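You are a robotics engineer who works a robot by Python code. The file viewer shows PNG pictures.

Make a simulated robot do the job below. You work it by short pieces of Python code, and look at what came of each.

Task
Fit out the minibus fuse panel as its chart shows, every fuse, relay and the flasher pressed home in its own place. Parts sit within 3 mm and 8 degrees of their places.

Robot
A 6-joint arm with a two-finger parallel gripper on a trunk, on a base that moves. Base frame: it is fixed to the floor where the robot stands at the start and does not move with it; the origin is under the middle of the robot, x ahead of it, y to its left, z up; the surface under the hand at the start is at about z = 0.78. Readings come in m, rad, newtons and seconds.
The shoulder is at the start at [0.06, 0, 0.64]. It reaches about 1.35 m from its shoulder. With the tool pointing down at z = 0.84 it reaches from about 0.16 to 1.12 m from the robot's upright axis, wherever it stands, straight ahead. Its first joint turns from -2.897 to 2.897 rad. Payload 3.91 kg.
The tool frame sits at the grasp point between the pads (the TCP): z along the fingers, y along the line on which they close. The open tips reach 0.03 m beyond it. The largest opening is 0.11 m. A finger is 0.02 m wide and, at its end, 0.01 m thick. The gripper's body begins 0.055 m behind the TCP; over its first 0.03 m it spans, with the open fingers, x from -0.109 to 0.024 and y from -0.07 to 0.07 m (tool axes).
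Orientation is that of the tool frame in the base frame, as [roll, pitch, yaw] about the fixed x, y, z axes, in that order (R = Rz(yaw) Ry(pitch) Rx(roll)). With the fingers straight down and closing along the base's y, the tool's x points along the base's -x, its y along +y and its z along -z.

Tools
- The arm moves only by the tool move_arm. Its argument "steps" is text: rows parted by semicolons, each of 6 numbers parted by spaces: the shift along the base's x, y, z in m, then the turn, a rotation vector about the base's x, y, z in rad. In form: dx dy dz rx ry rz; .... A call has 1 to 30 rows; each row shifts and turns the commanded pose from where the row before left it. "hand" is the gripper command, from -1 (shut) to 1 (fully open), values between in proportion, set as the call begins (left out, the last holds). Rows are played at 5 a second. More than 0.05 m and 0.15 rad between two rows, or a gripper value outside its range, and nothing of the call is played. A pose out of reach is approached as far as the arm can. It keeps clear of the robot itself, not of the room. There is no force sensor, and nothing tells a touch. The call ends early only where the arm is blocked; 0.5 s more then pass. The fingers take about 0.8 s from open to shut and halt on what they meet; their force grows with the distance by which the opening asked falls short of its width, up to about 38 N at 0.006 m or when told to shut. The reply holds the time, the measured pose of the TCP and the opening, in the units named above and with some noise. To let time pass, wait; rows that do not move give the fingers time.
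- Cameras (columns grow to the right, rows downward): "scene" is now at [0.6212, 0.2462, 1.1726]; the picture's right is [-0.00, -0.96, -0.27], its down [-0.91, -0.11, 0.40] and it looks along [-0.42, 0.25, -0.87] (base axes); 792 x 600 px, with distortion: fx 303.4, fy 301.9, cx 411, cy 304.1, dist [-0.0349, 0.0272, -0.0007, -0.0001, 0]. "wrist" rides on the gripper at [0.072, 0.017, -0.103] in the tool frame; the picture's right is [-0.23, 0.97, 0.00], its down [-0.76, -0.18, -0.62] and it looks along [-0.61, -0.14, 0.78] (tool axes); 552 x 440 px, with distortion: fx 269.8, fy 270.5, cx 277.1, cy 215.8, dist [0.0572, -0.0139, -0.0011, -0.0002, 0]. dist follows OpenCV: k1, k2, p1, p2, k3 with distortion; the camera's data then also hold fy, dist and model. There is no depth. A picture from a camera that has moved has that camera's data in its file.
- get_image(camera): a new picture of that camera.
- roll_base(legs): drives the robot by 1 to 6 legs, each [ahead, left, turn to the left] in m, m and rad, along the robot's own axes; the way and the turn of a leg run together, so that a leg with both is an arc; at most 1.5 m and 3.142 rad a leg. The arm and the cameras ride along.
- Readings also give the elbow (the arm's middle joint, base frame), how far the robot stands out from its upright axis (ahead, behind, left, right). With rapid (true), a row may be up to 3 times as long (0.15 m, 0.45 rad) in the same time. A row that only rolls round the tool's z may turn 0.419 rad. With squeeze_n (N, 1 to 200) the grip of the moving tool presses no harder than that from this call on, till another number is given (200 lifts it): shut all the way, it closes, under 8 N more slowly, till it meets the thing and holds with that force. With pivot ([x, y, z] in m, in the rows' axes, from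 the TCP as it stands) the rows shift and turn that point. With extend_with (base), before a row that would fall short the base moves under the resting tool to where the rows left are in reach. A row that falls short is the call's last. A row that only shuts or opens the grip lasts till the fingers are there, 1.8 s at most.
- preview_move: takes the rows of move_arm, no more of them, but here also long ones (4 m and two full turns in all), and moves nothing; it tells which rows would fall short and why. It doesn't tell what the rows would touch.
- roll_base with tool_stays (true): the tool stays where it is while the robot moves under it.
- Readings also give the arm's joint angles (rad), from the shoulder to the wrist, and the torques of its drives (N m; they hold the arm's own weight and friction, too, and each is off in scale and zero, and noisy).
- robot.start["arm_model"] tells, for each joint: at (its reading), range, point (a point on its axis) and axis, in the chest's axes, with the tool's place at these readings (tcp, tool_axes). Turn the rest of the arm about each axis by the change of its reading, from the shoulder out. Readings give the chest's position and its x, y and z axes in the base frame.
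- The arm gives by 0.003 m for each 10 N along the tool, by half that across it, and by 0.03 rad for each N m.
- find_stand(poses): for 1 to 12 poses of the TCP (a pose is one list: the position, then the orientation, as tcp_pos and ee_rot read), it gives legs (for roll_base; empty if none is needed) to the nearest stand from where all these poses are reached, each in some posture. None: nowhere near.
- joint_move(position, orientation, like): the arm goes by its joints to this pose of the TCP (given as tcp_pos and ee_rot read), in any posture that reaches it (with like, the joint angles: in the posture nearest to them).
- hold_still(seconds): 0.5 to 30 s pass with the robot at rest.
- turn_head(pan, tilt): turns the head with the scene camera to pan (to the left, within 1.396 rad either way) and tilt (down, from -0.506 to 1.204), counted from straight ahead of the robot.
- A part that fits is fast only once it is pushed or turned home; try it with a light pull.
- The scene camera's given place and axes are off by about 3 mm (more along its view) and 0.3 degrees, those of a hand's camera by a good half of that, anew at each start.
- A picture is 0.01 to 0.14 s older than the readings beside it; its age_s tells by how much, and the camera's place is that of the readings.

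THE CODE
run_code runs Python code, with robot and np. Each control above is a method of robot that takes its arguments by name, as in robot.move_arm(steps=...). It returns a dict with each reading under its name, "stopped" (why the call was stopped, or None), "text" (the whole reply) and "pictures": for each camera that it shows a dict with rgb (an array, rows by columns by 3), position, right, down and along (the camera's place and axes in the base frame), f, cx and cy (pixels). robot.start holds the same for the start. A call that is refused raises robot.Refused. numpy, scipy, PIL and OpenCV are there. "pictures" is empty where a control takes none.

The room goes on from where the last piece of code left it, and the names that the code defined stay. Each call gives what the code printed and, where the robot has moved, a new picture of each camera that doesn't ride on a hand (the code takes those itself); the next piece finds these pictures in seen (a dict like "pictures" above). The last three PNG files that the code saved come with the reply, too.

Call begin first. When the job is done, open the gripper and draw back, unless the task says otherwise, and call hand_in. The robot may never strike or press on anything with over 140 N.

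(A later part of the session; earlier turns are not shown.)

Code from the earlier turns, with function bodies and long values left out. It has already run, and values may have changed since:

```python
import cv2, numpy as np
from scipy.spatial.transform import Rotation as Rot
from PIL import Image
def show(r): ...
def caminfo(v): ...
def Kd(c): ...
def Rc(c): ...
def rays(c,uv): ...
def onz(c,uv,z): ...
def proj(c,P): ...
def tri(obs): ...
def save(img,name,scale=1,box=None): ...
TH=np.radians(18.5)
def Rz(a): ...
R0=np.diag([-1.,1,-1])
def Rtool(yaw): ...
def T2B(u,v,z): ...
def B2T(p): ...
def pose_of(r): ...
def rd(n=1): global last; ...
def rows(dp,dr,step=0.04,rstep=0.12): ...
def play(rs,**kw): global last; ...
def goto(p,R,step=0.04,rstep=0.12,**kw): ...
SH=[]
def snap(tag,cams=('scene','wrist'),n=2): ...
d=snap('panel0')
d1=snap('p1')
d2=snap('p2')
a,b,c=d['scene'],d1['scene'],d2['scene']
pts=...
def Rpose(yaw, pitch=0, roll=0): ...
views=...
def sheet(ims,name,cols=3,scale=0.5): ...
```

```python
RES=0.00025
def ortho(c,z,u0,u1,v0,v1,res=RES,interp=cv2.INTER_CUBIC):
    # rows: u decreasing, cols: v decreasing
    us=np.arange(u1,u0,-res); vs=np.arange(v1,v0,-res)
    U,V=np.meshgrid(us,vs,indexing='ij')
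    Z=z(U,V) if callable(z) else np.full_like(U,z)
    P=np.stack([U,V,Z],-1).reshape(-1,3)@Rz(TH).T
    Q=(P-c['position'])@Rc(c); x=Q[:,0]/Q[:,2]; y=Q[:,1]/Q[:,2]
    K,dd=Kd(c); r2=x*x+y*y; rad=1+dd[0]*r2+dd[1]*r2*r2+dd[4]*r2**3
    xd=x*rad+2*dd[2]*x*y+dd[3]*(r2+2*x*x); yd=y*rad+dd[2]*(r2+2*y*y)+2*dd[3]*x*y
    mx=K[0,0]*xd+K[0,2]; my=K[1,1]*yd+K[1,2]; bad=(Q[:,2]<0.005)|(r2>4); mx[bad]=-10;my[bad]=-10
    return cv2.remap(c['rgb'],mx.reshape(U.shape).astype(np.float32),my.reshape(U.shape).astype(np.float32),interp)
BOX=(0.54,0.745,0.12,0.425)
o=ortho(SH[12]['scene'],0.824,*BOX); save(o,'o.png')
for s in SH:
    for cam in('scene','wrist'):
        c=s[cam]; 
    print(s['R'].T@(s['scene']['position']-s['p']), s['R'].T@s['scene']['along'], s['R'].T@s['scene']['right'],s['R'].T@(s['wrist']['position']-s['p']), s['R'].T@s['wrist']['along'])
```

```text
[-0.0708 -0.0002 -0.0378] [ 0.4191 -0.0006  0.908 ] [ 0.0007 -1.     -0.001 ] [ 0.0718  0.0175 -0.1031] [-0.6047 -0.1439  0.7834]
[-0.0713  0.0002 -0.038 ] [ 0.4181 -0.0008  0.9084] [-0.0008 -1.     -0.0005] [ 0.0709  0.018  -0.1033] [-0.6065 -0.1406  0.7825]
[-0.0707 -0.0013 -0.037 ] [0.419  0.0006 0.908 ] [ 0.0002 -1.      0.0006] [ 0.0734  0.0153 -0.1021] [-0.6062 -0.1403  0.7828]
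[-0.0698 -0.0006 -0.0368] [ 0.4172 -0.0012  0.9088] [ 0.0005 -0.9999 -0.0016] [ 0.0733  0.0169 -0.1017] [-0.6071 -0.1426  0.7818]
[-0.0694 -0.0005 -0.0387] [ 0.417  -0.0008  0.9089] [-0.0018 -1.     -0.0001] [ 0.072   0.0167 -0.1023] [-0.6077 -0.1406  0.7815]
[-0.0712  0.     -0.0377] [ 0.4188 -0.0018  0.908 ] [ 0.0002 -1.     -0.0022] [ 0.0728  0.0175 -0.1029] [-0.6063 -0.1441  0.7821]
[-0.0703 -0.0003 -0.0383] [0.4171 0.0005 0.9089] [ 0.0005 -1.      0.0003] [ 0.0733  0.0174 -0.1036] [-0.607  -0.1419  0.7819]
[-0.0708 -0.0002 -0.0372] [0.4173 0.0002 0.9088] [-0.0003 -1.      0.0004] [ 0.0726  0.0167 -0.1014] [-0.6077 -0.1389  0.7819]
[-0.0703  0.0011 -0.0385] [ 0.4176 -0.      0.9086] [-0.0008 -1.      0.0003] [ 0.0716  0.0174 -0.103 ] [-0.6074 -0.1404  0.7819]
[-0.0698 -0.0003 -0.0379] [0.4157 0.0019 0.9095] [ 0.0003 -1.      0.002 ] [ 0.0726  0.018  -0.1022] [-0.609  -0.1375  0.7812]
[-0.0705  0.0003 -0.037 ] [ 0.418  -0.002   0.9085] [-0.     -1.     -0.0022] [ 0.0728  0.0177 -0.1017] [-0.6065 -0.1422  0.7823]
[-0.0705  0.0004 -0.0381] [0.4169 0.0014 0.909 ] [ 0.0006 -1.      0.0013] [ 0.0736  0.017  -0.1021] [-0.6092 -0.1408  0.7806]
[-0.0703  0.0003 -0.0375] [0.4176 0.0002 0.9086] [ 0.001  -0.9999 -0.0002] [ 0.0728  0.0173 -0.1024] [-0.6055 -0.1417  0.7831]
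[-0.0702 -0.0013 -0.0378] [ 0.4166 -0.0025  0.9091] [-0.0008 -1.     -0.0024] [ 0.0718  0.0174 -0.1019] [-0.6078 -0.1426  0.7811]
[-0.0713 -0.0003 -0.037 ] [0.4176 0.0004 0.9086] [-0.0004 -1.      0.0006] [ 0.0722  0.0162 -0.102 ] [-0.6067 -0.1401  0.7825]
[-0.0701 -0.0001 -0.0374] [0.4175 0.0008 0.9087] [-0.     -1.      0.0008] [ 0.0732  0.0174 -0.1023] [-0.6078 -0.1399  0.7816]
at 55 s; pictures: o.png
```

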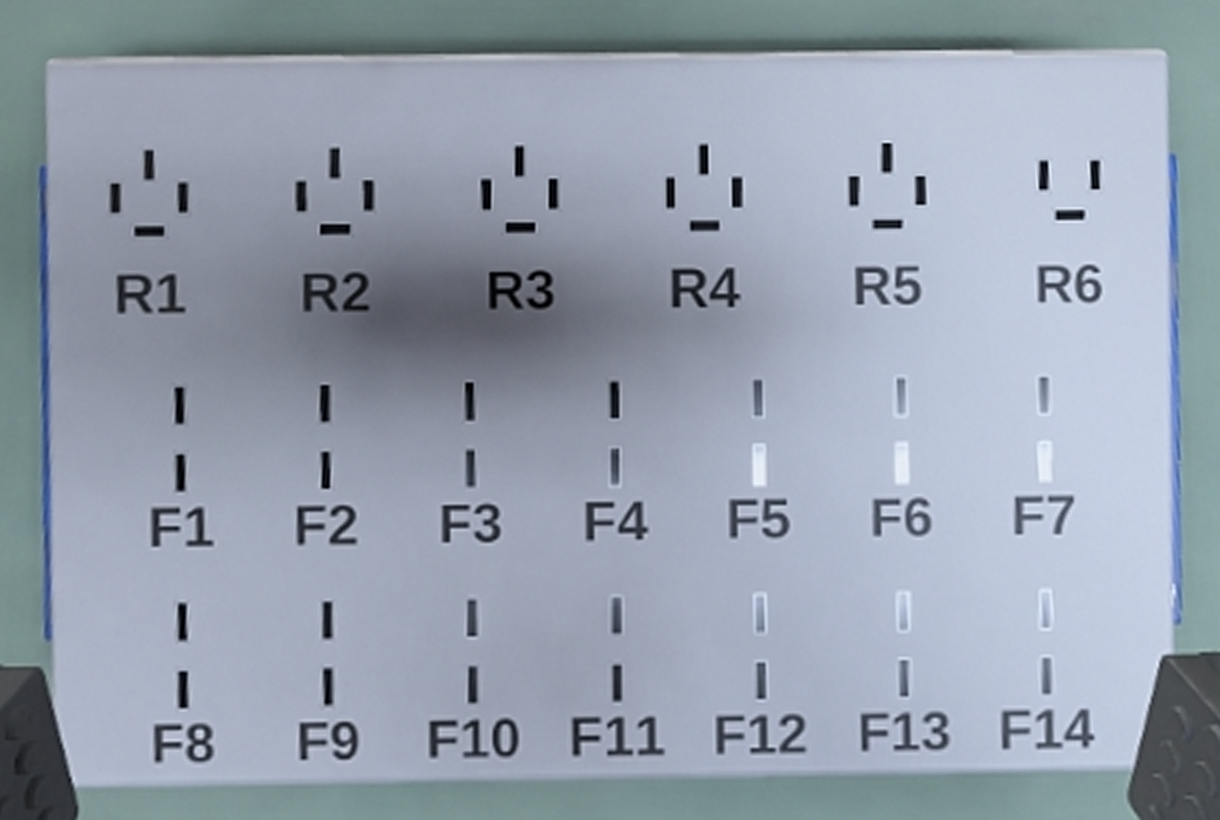

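```python
from scipy.optimize import least_squares
def px2uv(x,y,box=BOX,res=RES): return box[1]-y*res, box[3]-x*res
lab={'R1':(150,294),'R2':(335,292),'R3':(520,290),'R4':(704,288),'R5':(887,286),'R6':(1069,284)}
for i in range(7):
    lab['F%d'%(i+1)]=(int(181+i*143.7),int(527-i*1.7)); lab['F%d'%(i+8)]=(int(183+i*144),int(743-i*2.1))
slot={}
for i in range(6): slot['S%d'%(i+1)]=(int(149+i*184.2),int(197-i*1.9))
def gray(i): 
    g=cv2.cvtColor(i,cv2.COLOR_RGB2GRAY).astype(np.float32); return g/(cv2.GaussianBlur(cv2.dilate(g,np.ones((15,15))),(0,0),10)+1)
g0=gray(o)
TPL={k:(g0[y-25:y+26,x-52:x+53],(x,y)) for k,(x,y) in lab.items()}
TPL.update({k:(g0[y-58:y+59,x-52:x+53],(x,y)) for k,(x,y) in slot.items()})
def subpix(m):
    _,mx,_,(x,y)=cv2.minMaxLoc(m)
    if not(0<x<m.shape[1]-1 and 0<y<m.shape[0]-1): return None
    dx=0.5*(m[y,x-1]-m[y,x+1])/(m[y,x-1]-2*m[y,x]+m[y,x+1]); dy=0.5*(m[y-1,x]-m[y+1,x])/(m[y-1,x]-2*m[y,x]+m[y+1,x])
    return x+dx,y+dy,mx
BOX2=(BOX[0]-0.01,BOX[1]+0.01,BOX[2]-0.01,BOX[3]+0.01)
def match(c,z=0.824,S=30,thr=0.8):
    g=gray(ortho(c,z,*BOX2)); out={}
    for k,(t,(x,y)) in TPL.items():
        h,w=t.shape; x+=40;y+=40
        sub=g[y-h//2-S:y+h//2+S+1,x-w//2-S:x+w//2+S+1]
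        q=subpix(cv2.matchTemplate(sub,t,cv2.TM_CCOEFF_NORMED))
        if q and q[2]>thr:
            u,v=px2uv(x+q[0]-S,y+q[1]-S,BOX2); uv=proj(c,T2B(u,v,z))[0]
            H,W=c['rgb'].shape[:2]
            if 15<uv[0]<W-15 and 12<uv[1]<H-12: out[k]=uv
    return out
for s in SH:
    s['m']={cam:match(s[cam]) for cam in('scene','wrist')}
    print(len(s['m']['scene']),len(s['m']['wrist']),end=' | ')
keys=list(TPL); P0=np.array([px2uv(*TPL[k][1]) for k in keys])
M0={}
for cam in('scene','wrist'):
    M0[cam]=(np.mean([s['R'].T@(s[cam]['position']-s['p']) for s in SH],0),Rot.from_matrix(np.array([s['R'].T@Rc(s[cam]) for s in SH])).mean().as_matrix())
def prior(s):
    ps=[s['p'],s['p']];Rs=[s['R'],s['R']]
    for cam in('scene','wrist'):
        if cam in s and (cam=='wrist' or abs(s['head'][0])+abs(s['head'][1]-0.431)<0.004):
            R=Rc(s[cam])@M0[cam][1].T; Rs.append(R); ps.append(s[cam]['position']-R@M0[cam][0])
    return np.mean(ps,0),Rot.from_matrix(np.array(Rs)).mean().as_matrix()
for s in SH: s['pr']=prior(s)
def mkcam(c,p,R,M):
    Rcam=R@M[1]; c2=dict(c); c2.update(position=p+R@M[0],right=Rcam[:,0],down=Rcam[:,1],along=Rcam[:,2]); return c2
def rv(x): return Rot.from_rotvec(x).as_matrix()
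nk=len(keys); CAL=list(SH)
def unpack(x):
    M={cam:(M0[cam][0]+x[6*i:6*i+3],M0[cam][1]@rv(x[6*i+3:6*i+6])) for i,cam in enumerate(('scene','wrist'))}
    uv=P0+x[15:15+2*nk].reshape(-1,2); z=0.824+x[12]+x[13]*(uv[:,0]-0.64)+x[14]*(uv[:,1]-0.27)
    return M,np.c_[uv,z],x[15+2*nk:].reshape(-1,6)
def resid(x,info=False):
    M,P,V=unpack(x); PB=P@Rz(TH).T; out=[];ee=[]
    for s,v in zip(CAL,V):
        p=s['pr'][0]+v[:3];R=rv(v[3:])@s['pr'][1]
        for cam in M:
            m=s['m'][cam]
            if m:
                e=(proj(mkcam(s[cam],p,R,M[cam]),PB[[keys.index(k) for k in m]])-np.array(list(m.values()))).ravel(); out.append(e/0.2); ee.append(e)
        out.append(v[:3]/0.0003); out.append(v[3:]/0.0007)
    out.append(x[:12]/np.array([.004]*3+[.008]*3+[.003]*3+[.005]*3))
    if info: return ee
    return np.concatenate(out)
sol=least_squares(resid,np.zeros(15+2*nk+6*len(CAL)),loss='soft_l1',f_scale=2,x_scale=0.001)
MM,PP,VV=unpack(sol.x)
print('\n',sol.x[:15]); print([round(float(np.sqrt(np.mean(e**2))),2) for e in resid(sol.x,True)]); print(VV*1000)
print(np.sqrt(np.diag(np.linalg.inv(sol.jac.T@sol.jac)))[:15]*1000)
```

```text
26 18 | 26 12 | 26 22 | 26 17 | 23 19 | 24 14 | 20 12 | 19 17 | 26 19 | 26 19 | 26 19 | 26 19 | 26 18 | 22 19 | 25 21 | 26 18 | 
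 [ 0.0012  0.      0.0025 -0.0015  0.0092  0.0059  0.0031  0.0006 -0.0036 -0.004   0.0029  0.002  -0.0029  0.0005  0.0002]
[0.04, 0.06, 0.06, 0.08, 0.06, 0.07, 0.05, 0.08, 0.06, 0.09, 0.07, 0.11, 0.08, 0.12, 0.05, 0.07, 0.12, 0.27, 0.19, 0.55, 0.12, 0.25, 0.21, 0.48, 0.11, 0.16, 0.08, 0.12, 0.1, 0.17, 0.1, 0.18]
[[-0.028   0.031   0.0412 -0.0729  0.1848 -0.0961]
 [ 0.0871 -0.2046  0.1097  0.1512  0.136   0.068 ]
 [ 0.2613 -0.0985 -0.3376 -0.1078  0.2148 -0.1203]
 [-0.2034 -0.3527 -0.499  -0.4698 -0.2309 -0.2224]
 [-0.7609 -0.3079  0.7028 -0.114  -0.14    0.9858]
 [ 0.3184  0.2233 -0.106  -0.0588 -0.0237 -0.1044]
 [-0.0238 -0.1841  0.0344  0.7574  0.0667 -0.3512]
 [ 0.1994  0.1597 -0.2571 -0.0367 -0.1016 -0.1367]
 [-0.9527  0.3792  0.4397  0.0665  0.3677  0.5319]
 [ 0.2294  0.1284  0.3074  0.373   0.0387 -0.1976]
 [-0.0698  0.0464 -0.1907 -0.3774  0.354  -0.099 ]
 [ 0.2281 -0.0187  0.5505  0.1289 -0.7705 -0.6179]
 [-0.1972  0.3652 -0.2379 -0.0734 -0.1933 -0.4861]
 [ 0.108  -1.0282  0.2643 -0.4971 -0.3861  1.1403]
 [ 0.416   0.3506 -0.4023  0.3739 -0.015   0.2517]
 [-0.2027  0.0809 -0.166   0.0194  0.4264 -0.2209]]
[0.1925 0.1934 0.6183 0.477  0.6649 1.0615 0.2235 0.2233 0.648  0.5796 0.8524 0.9575 0.6043 0.5379 0.5241]
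at 55 s; pictures: none, as the robot has not moved
```

```python
ZP=0.824+sol.x[12]
for s,v in zip(CAL,VV):
    s['pp']=(s['pr'][0]+v[:3],rv(v[3:])@s['pr'][1])
    for cam in MM: s['c'+cam]=mkcam(s[cam],*s['pp'],MM[cam])
print([s['head'] for s in SH])
G=[]
for s in CAL[3:]:
    im=ortho(s['cscene'],ZP,*BOX); g=gray(im); g[im.sum(2)==0]=np.nan; G.append(g)
Gm=np.nanmedian(G,0); Gm=np.nan_to_num(Gm)
save((np.clip(Gm,0,1)*255).astype(np.uint8),'mos.png')
n,L,st,ce=cv2.connectedComponentsWithStats((Gm<0.6).astype(np.uint8))
blobs=[]
for i in range(1,n):
    x,y,w,h,a=st[i]
    if (5<w<14 and 24<h<42 and a>0.8*w*h*0.8) or (5<h<14 and 24<w<36):
        W=np.clip(0.92-Gm[y-4:y+h+4,x-4:x+w+4],0,None); yy,xx=np.mgrid[y-4:y+h+4,x-4:x+w+4]
        blobs.append((*px2uv((W*xx).sum()/W.sum(),(W*yy).sum()/W.sum()),w*RES,h*RES))
blobs=np.array(sorted(blobs,key=lambda b:(-round(b[0]/0.006),-b[1]))); print(blobs*1000)
```

```text
[[0.0, 0.431], [0.0, 0.431], [0.0, 0.431], [0.0, 0.431], [0.0, 0.431], [0.0, 0.431], [0.0, 0.431], [0.0, 0.431], [0.0, 0.431], [0.0, 0.431], [0.0, 0.431], [0.0, 0.431], [0.0, 0.431], [0.0, 0.431], [0.0, 0.431], [0.0, 0.431]]
[[703.4435 385.1733   2.5      7.5   ]
 [703.7423 339.1611   2.5      7.25  ]
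 [703.9815 293.123    2.5      7.25  ]
 [704.3049 247.0648   2.5      7.5   ]
 [704.586  200.9904   2.25     7.5   ]
 [700.106  161.4304   2.5      7.5   ]
 [700.2108 148.3874   2.5      7.5   ]
 [695.1948 393.5092   2.75     7.5   ]
 [695.292  376.7653   2.25     7.5   ]
 [695.4996 347.4888   2.25     7.5   ]
 [695.6042 330.7425   2.75     7.5   ]
 [695.7589 301.4518   2.5      7.25  ]
 [695.8713 284.6965   2.5      7.5   ]
 [696.0483 255.3985   2.5      7.5   ]
 [696.1587 238.6653   2.5      7.5   ]
 [696.3453 209.334    2.5      7.5   ]
 [696.4467 192.5511   2.25     7.5   ]
 [687.1698 339.1042   7.5      2.5   ]
 [687.4512 293.0491   7.5      2.5   ]
 [687.7241 246.9461   7.5      2.5   ]
 [687.9748 200.9276   7.5      2.25  ]
 [690.1062 154.8311   7.5      2.5   ]
 [686.8998 385.1112   7.5      2.5   ]
 [645.0211 161.6088   2.       9.    ]
 [643.595  377.8836   2.5      9.5   ]
 [643.8711 341.8721   2.5      9.25  ]
 [644.1108 305.8014   2.25     9.25  ]
 [644.2259 269.7467   2.25     9.25  ]
 [644.9085 233.7067   1.75     8.5   ]
 [644.8364 197.6141   2.       8.75  ]
 [627.0845 341.7682   2.25     9.5   ]
 [627.3226 305.7108   2.25     9.25  ]
 [627.4387 269.6625   2.25     9.25  ]
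 [627.3831 233.6152   2.       8.5   ]
 [627.5732 197.5142   2.       9.    ]
 [628.1736 161.5134   1.75     8.75  ]
 [626.8732 377.7943   2.25     9.5   ]
 [589.5528 377.5583   2.25     9.5   ]
 [589.7637 341.5198   2.25     9.25  ]
 [589.9878 305.4996   2.25     9.25  ]
 [590.1998 269.4351   2.25     9.25  ]
 [590.366  233.4133   2.25     9.25  ]
 [590.604  197.384    2.       9.    ]
 [590.78   161.283    2.25     9.25  ]
 [573.0468 341.4301   2.5      9.5   ]
 [573.2059 305.4095   2.25     9.25  ]
 [573.4519 269.3506   2.5      9.25  ]
 [573.6757 233.3129   2.25     9.25  ]
 [573.8397 197.2839   2.25     9.5   ]
 [574.1107 161.2037   2.25     9.25  ]
 [572.828  377.4699   2.25     9.25  ]]
at 55 s; pictures: mos.png
```

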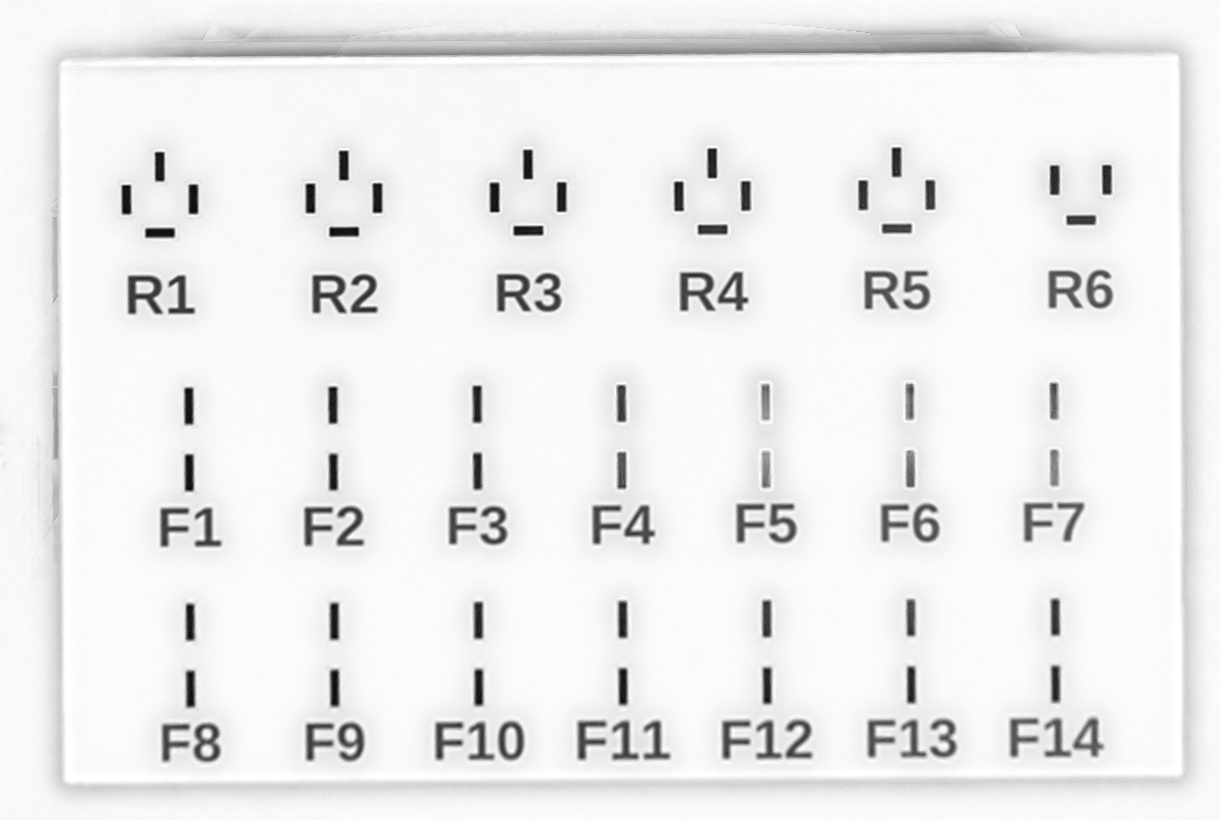

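```python
PY=0.0059
DEST={}
for i in range(7):
    DEST['F%d'%(i+1)]=np.array([0.63523+0.000213*i,0.37784-0.03605*i]); DEST['F%d'%(i+8)]=np.array([0.58119+0.000213*i,0.37751-0.036045*i])
for i in range(6): DEST['R%d'%(i+1)]=np.array([0.69522+0.00028*i,0.38515-0.04605*i])
def look(tag,n=2,cams=('scene','wrist')):
    s=snap(tag,cams,n); s['pr']=prior(s); s['pp']=s['pr']
    for cam in cams: s['c'+cam]=mkcam(s[cam],*s['pp'],MM[cam])
    return s
FT=[]
for v in [(0.61,0.52,0.96,0,0,0),(0.60,0.61,0.94,0,-0.2,0),(0.61,0.68,0.96,0,0,0),(0.56,0.60,0.95,0,0,0)]:
    r=goto(T2B(*v[:3]),Rpose(*v[3:])); FT.append(look('ft'))
sheet([s['scene']['rgb'] for s in FT],'sh.png',2,1); sheet([s['wrist']['rgb'] for s in FT],'wh.png',2,1.2)
```

```text
at 65 s; pictures: scene, sh.png, wh.png
```

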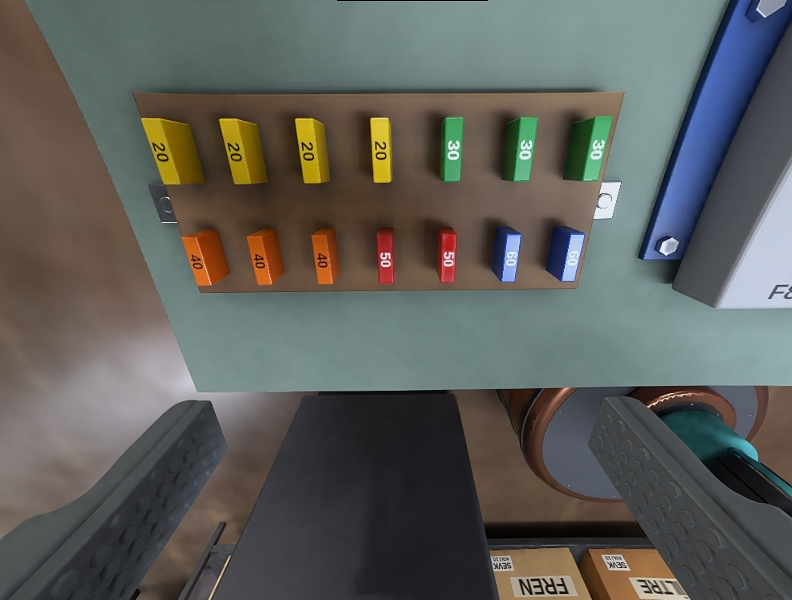

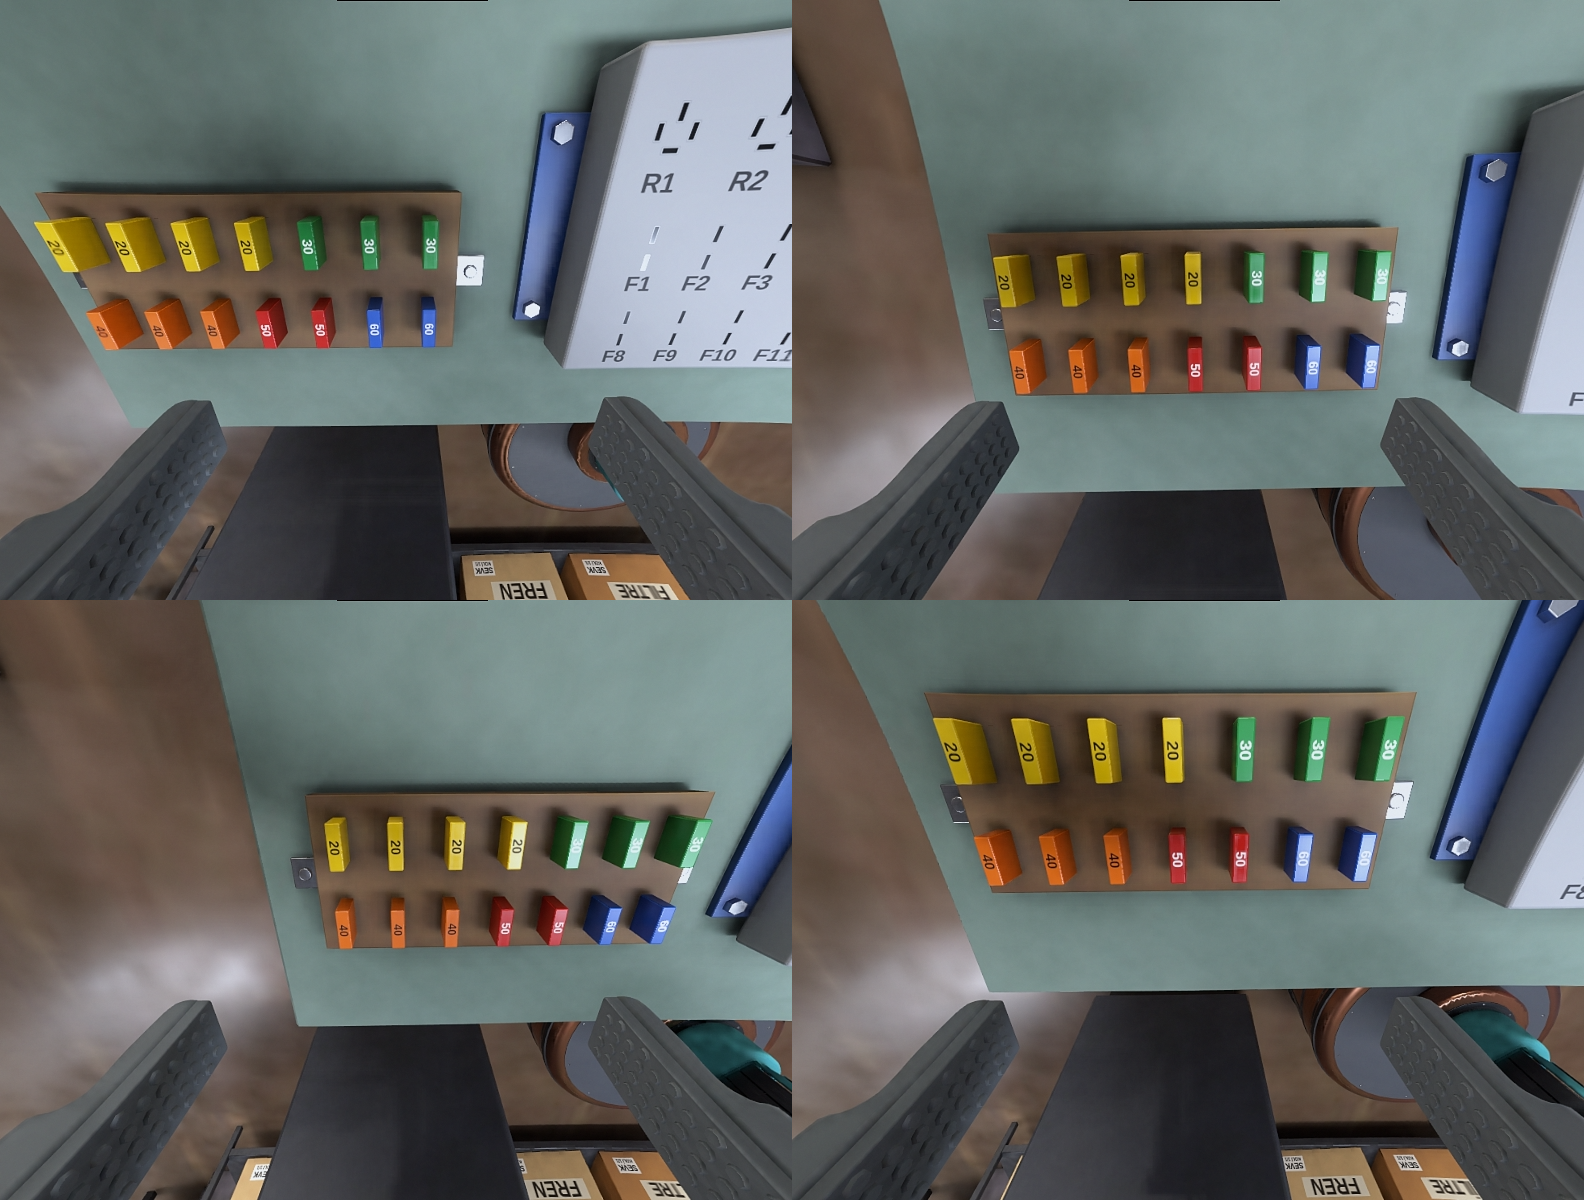

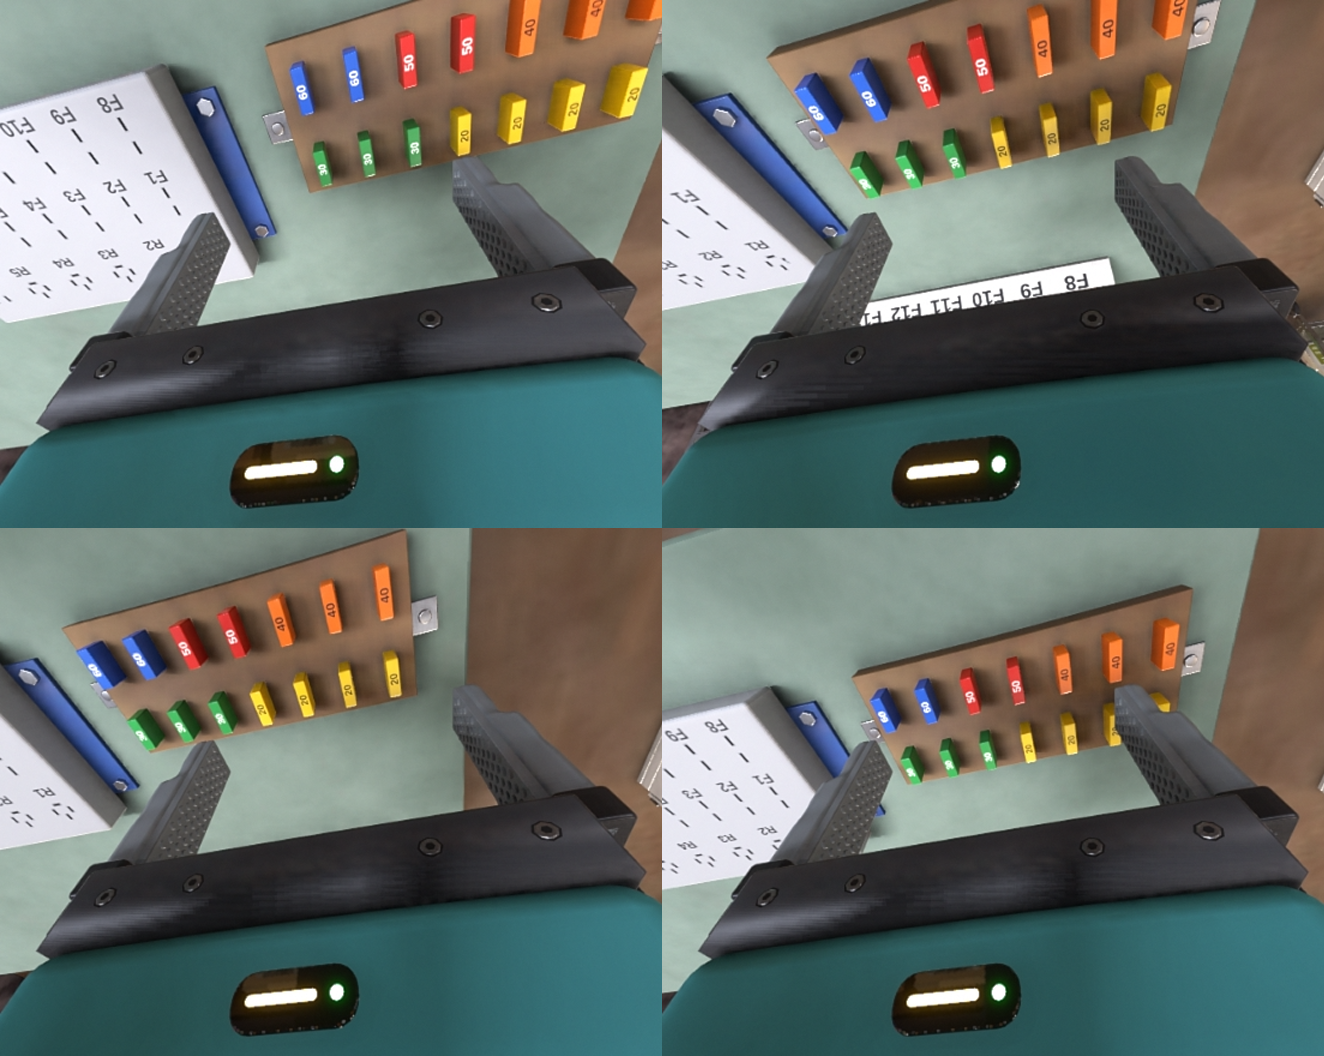

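```python
cs=[s['cscene'] for s in FT]
pts={'y4':[(252-4,243),(1193-792,280),(515,847-600),(1173-792,751-600)],
'b2':[(429,328),(1370-792,366),(665,925-600),(1364-792,860-600)],
'trayTL':[(36,192),(989-792,234),(306,795-600),(925-792,693-600)],
'trayTR':[(461,191),(1398-792,228),(715,792-600),(1416-792,692-600)],
'trayBL':[(104,349),(1016-792,394),(327,948-600),(992-792,892-600)],
'tabL':[(131,427),(987-792,492),(297,1025-600),(989-792,991-600)]}
for k,v in pts.items():
    P,e=tri(list(zip(cs,v))); print(k,B2T(P),np.round(e,1))
```

```text
y4 [0.6356 0.6145 0.8161] [3.5 1.7 1.7 0.4]
b2 [0.5804 0.506  0.8188] [0.9 0.3 2.  2.5]
trayTL [0.6626 0.7416 0.797 ] [0.9 0.7 0.6 0.6]
trayTR [0.6641 0.4869 0.7968] [1.7 1.4 0.8 0.5]
trayBL [0.557  0.7369 0.8069] [6.2 3.1 2.1 5.2]
tabL [0.4499 0.7881 0.7782] [1.2 5.1 1.2 2.4]
at 65 s; pictures: none, as the robot has not moved
```

```python
def sweep(cs,u,v,hu,hv,zs):
    sc=[]
    for z in zs:
        ims=[cv2.cvtColor(ortho(c,z,u-hu,u+hu,v-hv,v+hv),cv2.COLOR_RGB2GRAY).astype(float).ravel() for c in cs]
        C=np.corrcoef(ims); sc.append((C.sum()-len(cs))/(len(cs)*(len(cs)-1)))
    i=int(np.nanargmax(sc)); return zs[i],sc[i]
zs=np.arange(0.81,0.826,0.00025)
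for u in(0.636,0.582):
    print([tuple(np.round(sweep(cs,u,0.506+0.036*i,0.008,0.0035,zs),4)) for i in range(7)])
FB=(0.55,0.67,0.48,0.75)
sheet([ortho(c,0.8185,*FB) for c in cs],'sh.png',2,0.75)
```

```text
[(np.float64(0.8187), np.float64(0.6882)), (np.float64(0.819), np.float64(0.6705)), (np.float64(0.819), np.float64(0.6563)), (np.float64(0.819), np.float64(0.8735)), (np.float64(0.8192), np.float64(0.8742)), (np.float64(0.8192), np.float64(0.8347)), (np.float64(0.8195), np.float64(0.759))]
[(np.float64(0.8185), np.float64(0.6199)), (np.float64(0.8187), np.float64(0.6128)), (np.float64(0.819), np.float64(0.716)), (np.float64(0.8192), np.float64(0.8071)), (np.float64(0.8192), np.float64(0.7467)), (np.float64(0.8192), np.float64(0.7359)), (np.float64(0.8195), np.float64(0.7283))]
at 65 s; pictures: sh.png
```

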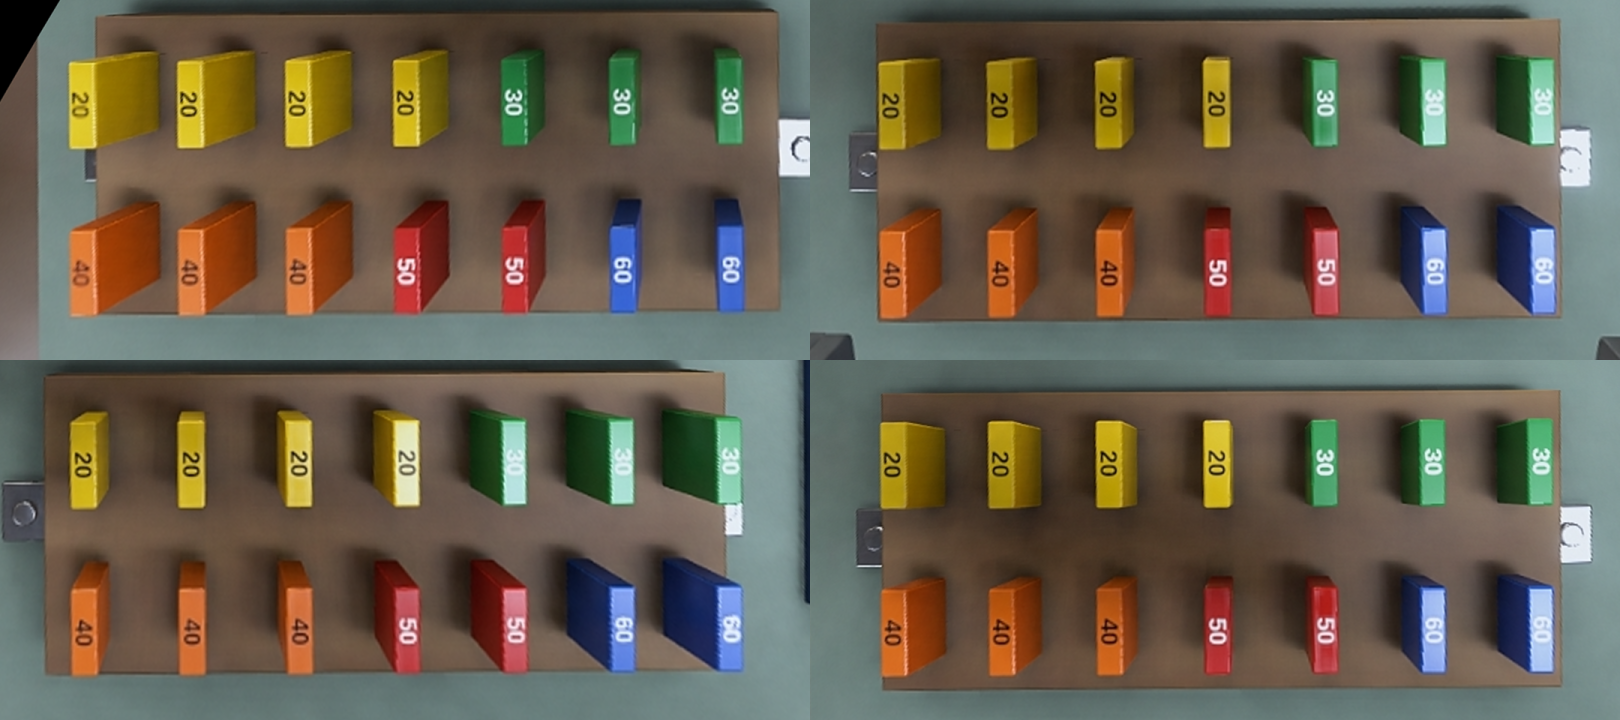

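```python
def satmask(im):
    h=cv2.cvtColor(im,cv2.COLOR_RGB2HSV).astype(int)
    brown=(h[...,0]>3)&(h[...,0]<20)&(h[...,1]<150)
    table=(h[...,0]>60)&(h[...,0]<95)&(h[...,1]<75)&(h[...,2]<190)
    return ~(brown|table)
ims=[ortho(c,0.819,*FB) for c in cs]
Mk=np.all([satmask(i) for i in ims],0).astype(np.uint8)
Mk=cv2.morphologyEx(Mk,cv2.MORPH_CLOSE,np.ones((3,3))); Mk=cv2.morphologyEx(Mk,cv2.MORPH_OPEN,np.ones((11,11)))
n,L,st,ce=cv2.connectedComponentsWithStats(Mk); vis=np.mean(ims,0).astype(np.uint8); FS=[]
for i in range(1,n):
    x,y,w,h,a=st[i]
    if 90<h<140 and w<60:
        m=(L==i); rowsw=[(np.flatnonzero(m[yy])[[0,-1]]) for yy in range(y+15,y+h-15)]; colsw=[(np.flatnonzero(m[:,xx])[[0,-1]]) for xx in range(x+8,x+w-8)]
        x0,x1=np.median(rowsw,0); y0,y1=np.median(colsw,0)
        FS.append((*px2uv((x0+x1)/2,(y0+y1)/2,FB),(x1-x0+1)*RES,(y1-y0+1)*RES)); cv2.rectangle(vis,(int(x0),int(y0)),(int(x1),int(y1)),(255,0,255),1)
FS=np.array(sorted(FS,key=lambda b:(b[0]<0.61,-b[1]))); print(FS*1000); save(vis,'vis.png',1.3)
r=goto(T2B(0.62,0.3,0.99),Rpose(0))
RT=[]
for v in [(0.62,0.02,0.96,0,0,0),(0.62,-0.06,0.95,0,-0.2,0),(0.62,-0.14,0.96,0,0,0),(0.56,-0.06,0.96,0,0,0)]:
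    r=goto(T2B(*v[:3]),Rpose(*v[3:])); RT.append(look('rt'))
sheet([s['scene']['rgb'] for s in RT],'sh.png',2,1); sheet([s['wrist']['rgb'] for s in RT],'wh.png',2,1.2)
```

```text
[[635.     720.25    13.75    29.75  ]
 [635.375  686.125   10.      30.    ]
 [635.5    650.5      9.75    29.75  ]
 [635.5    614.625    9.5     29.25  ]
 [636.625  579.625    8.5     28.5   ]
 [635.875  543.875    8.5     30.    ]
 [636.125  508.125   10.      30.    ]
 [586.375  719.625   12.5     18.    ]
 [581.125  614.25     8.25    31.5   ]
 [581.25   578.375    8.5     31.75  ]
 [581.1875 542.625   10.      32.125 ]
 [580.9375 507.      10.75    31.625 ]]
at 77 s; pictures: scene, vis.png, sh.png, wh.png
```

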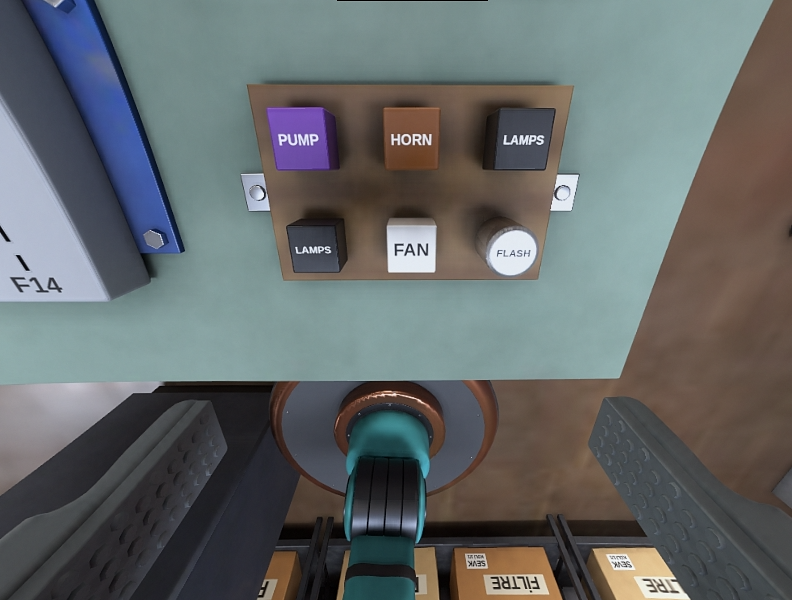

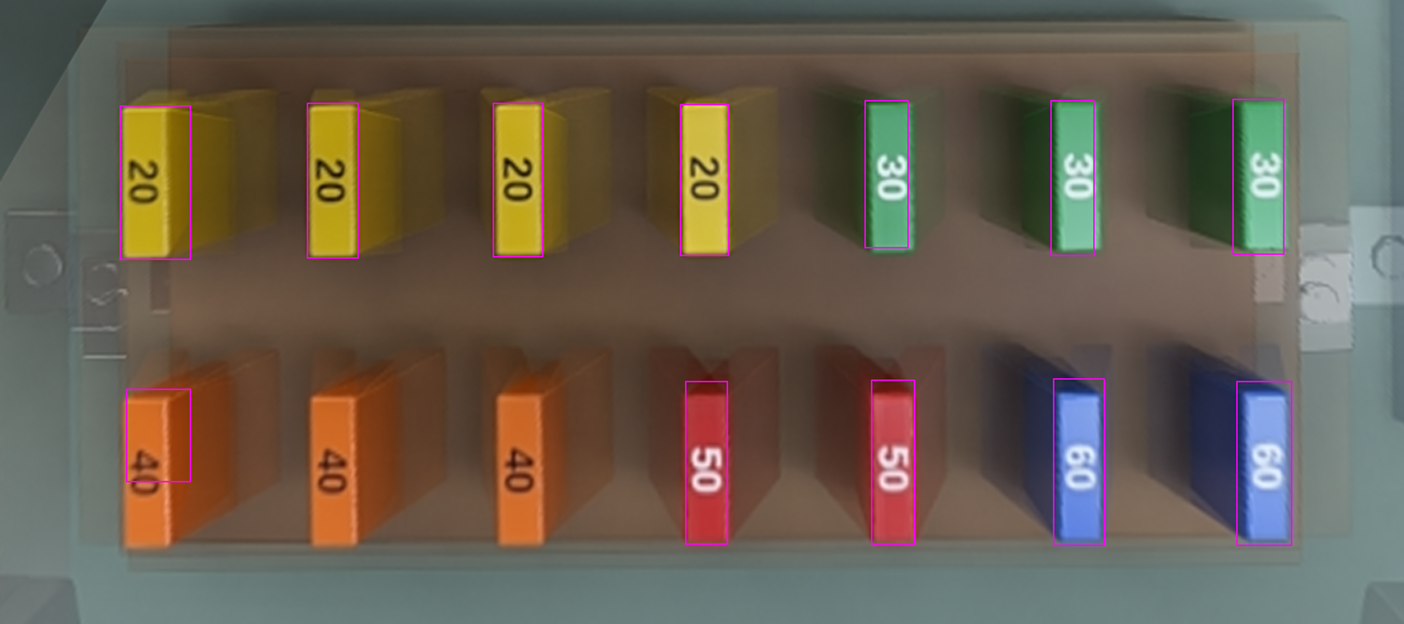

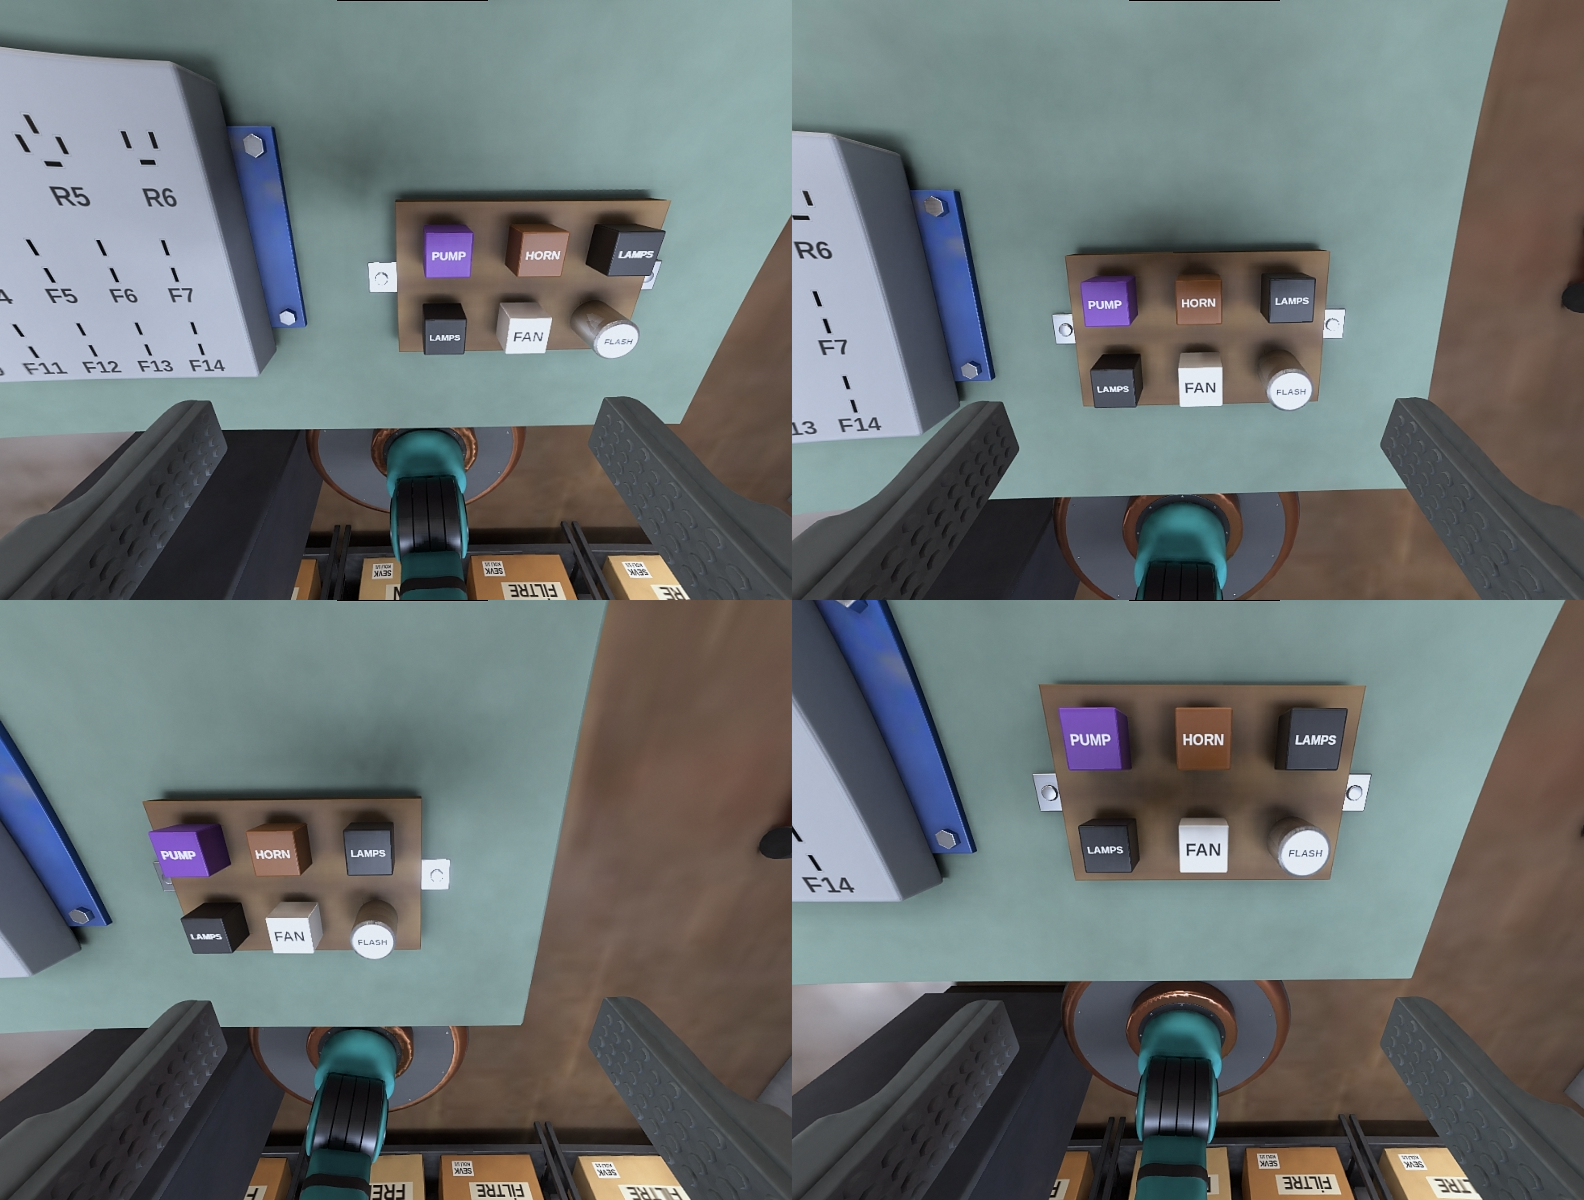

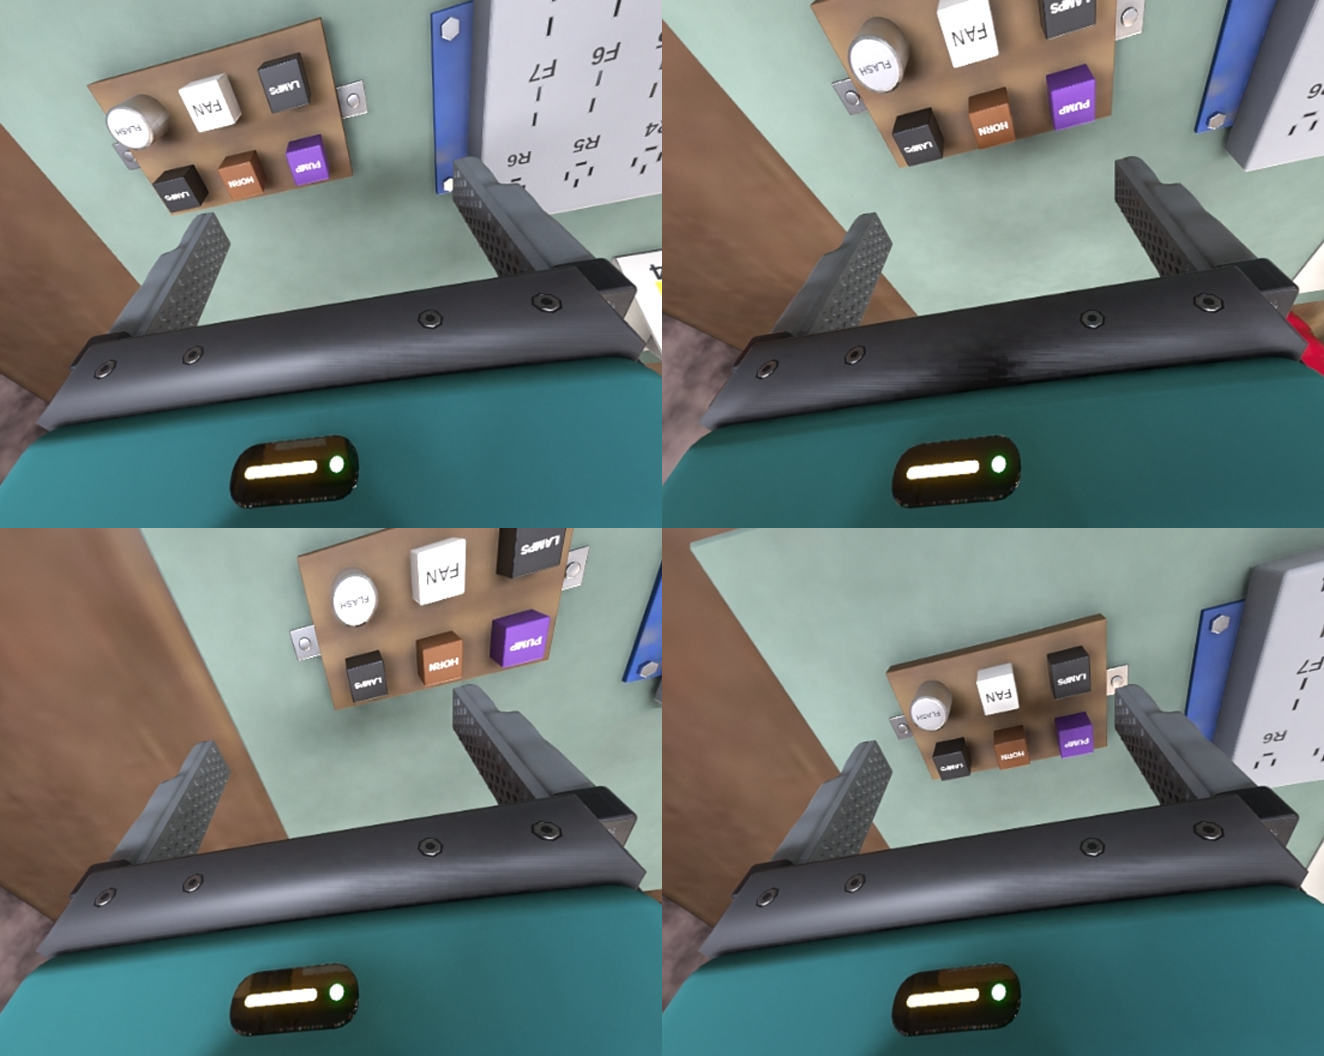

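```python
SRC={}
for i in range(7):
    SRC['a%d'%i]=np.array([0.6349+0.00021*i,0.7224-0.036*i]); SRC['b%d'%i]=np.array([0.5790+0.00021*i,0.7220-0.036*i])
cs=[s['cscene'] for s in RT]
zs=np.arange(0.81,0.845,0.00025)
for nm,uv in {'PUMP':(298,140),'HORN':(411,140),'L1':(523,140),'L2':(313,250),'FAN':(411,250),'FL':(513,253)}.items():
    p=B2T(onz(cs[3],uv,0.825)[0]); z,sc=sweep(cs,p[0],p[1],0.006,0.011,zs); print(nm,z,sc,B2T(onz(cs[3],uv,z)[0]))
P,e=tri(list(zip(cs,[(397,200),(1066-792,255),(144,801-600),(1039-792,684-600)]))); print(B2T(P),e)
RB=(0.55,0.68,-0.16,0.04)
a=np.mean([ortho(c,0.8245,*RB) for c in cs],0).astype(np.uint8); b=np.mean([ortho(c,0.834,*RB) for c in cs],0).astype(np.uint8)
sheet([a,b],'vis.png',1,1.5)
```

```text
PUMP 0.8234999999999986 0.7287778494388304 [ 0.6401 -0.0041  0.8235]
HORN 0.8232499999999986 0.7168532720853663 [ 0.6404 -0.0599  0.8232]
L1 0.8227499999999986 0.6771193808138533 [ 0.6411 -0.1158  0.8227]
L2 0.8234999999999986 0.6997876871870714 [ 0.5844 -0.0045  0.8235]
FAN 0.8232499999999986 0.7286934631673474 [ 0.5845 -0.0603  0.8232]
FL 0.8307499999999978 0.5665943214360474 [ 0.5852 -0.1164  0.8307]
[0.6683 0.0266 0.7974] [0.8678755500316369, 0.8130399973678322, 0.6172741155674097, 1.6903448665388594]
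at 77 s; pictures: vis.png
```

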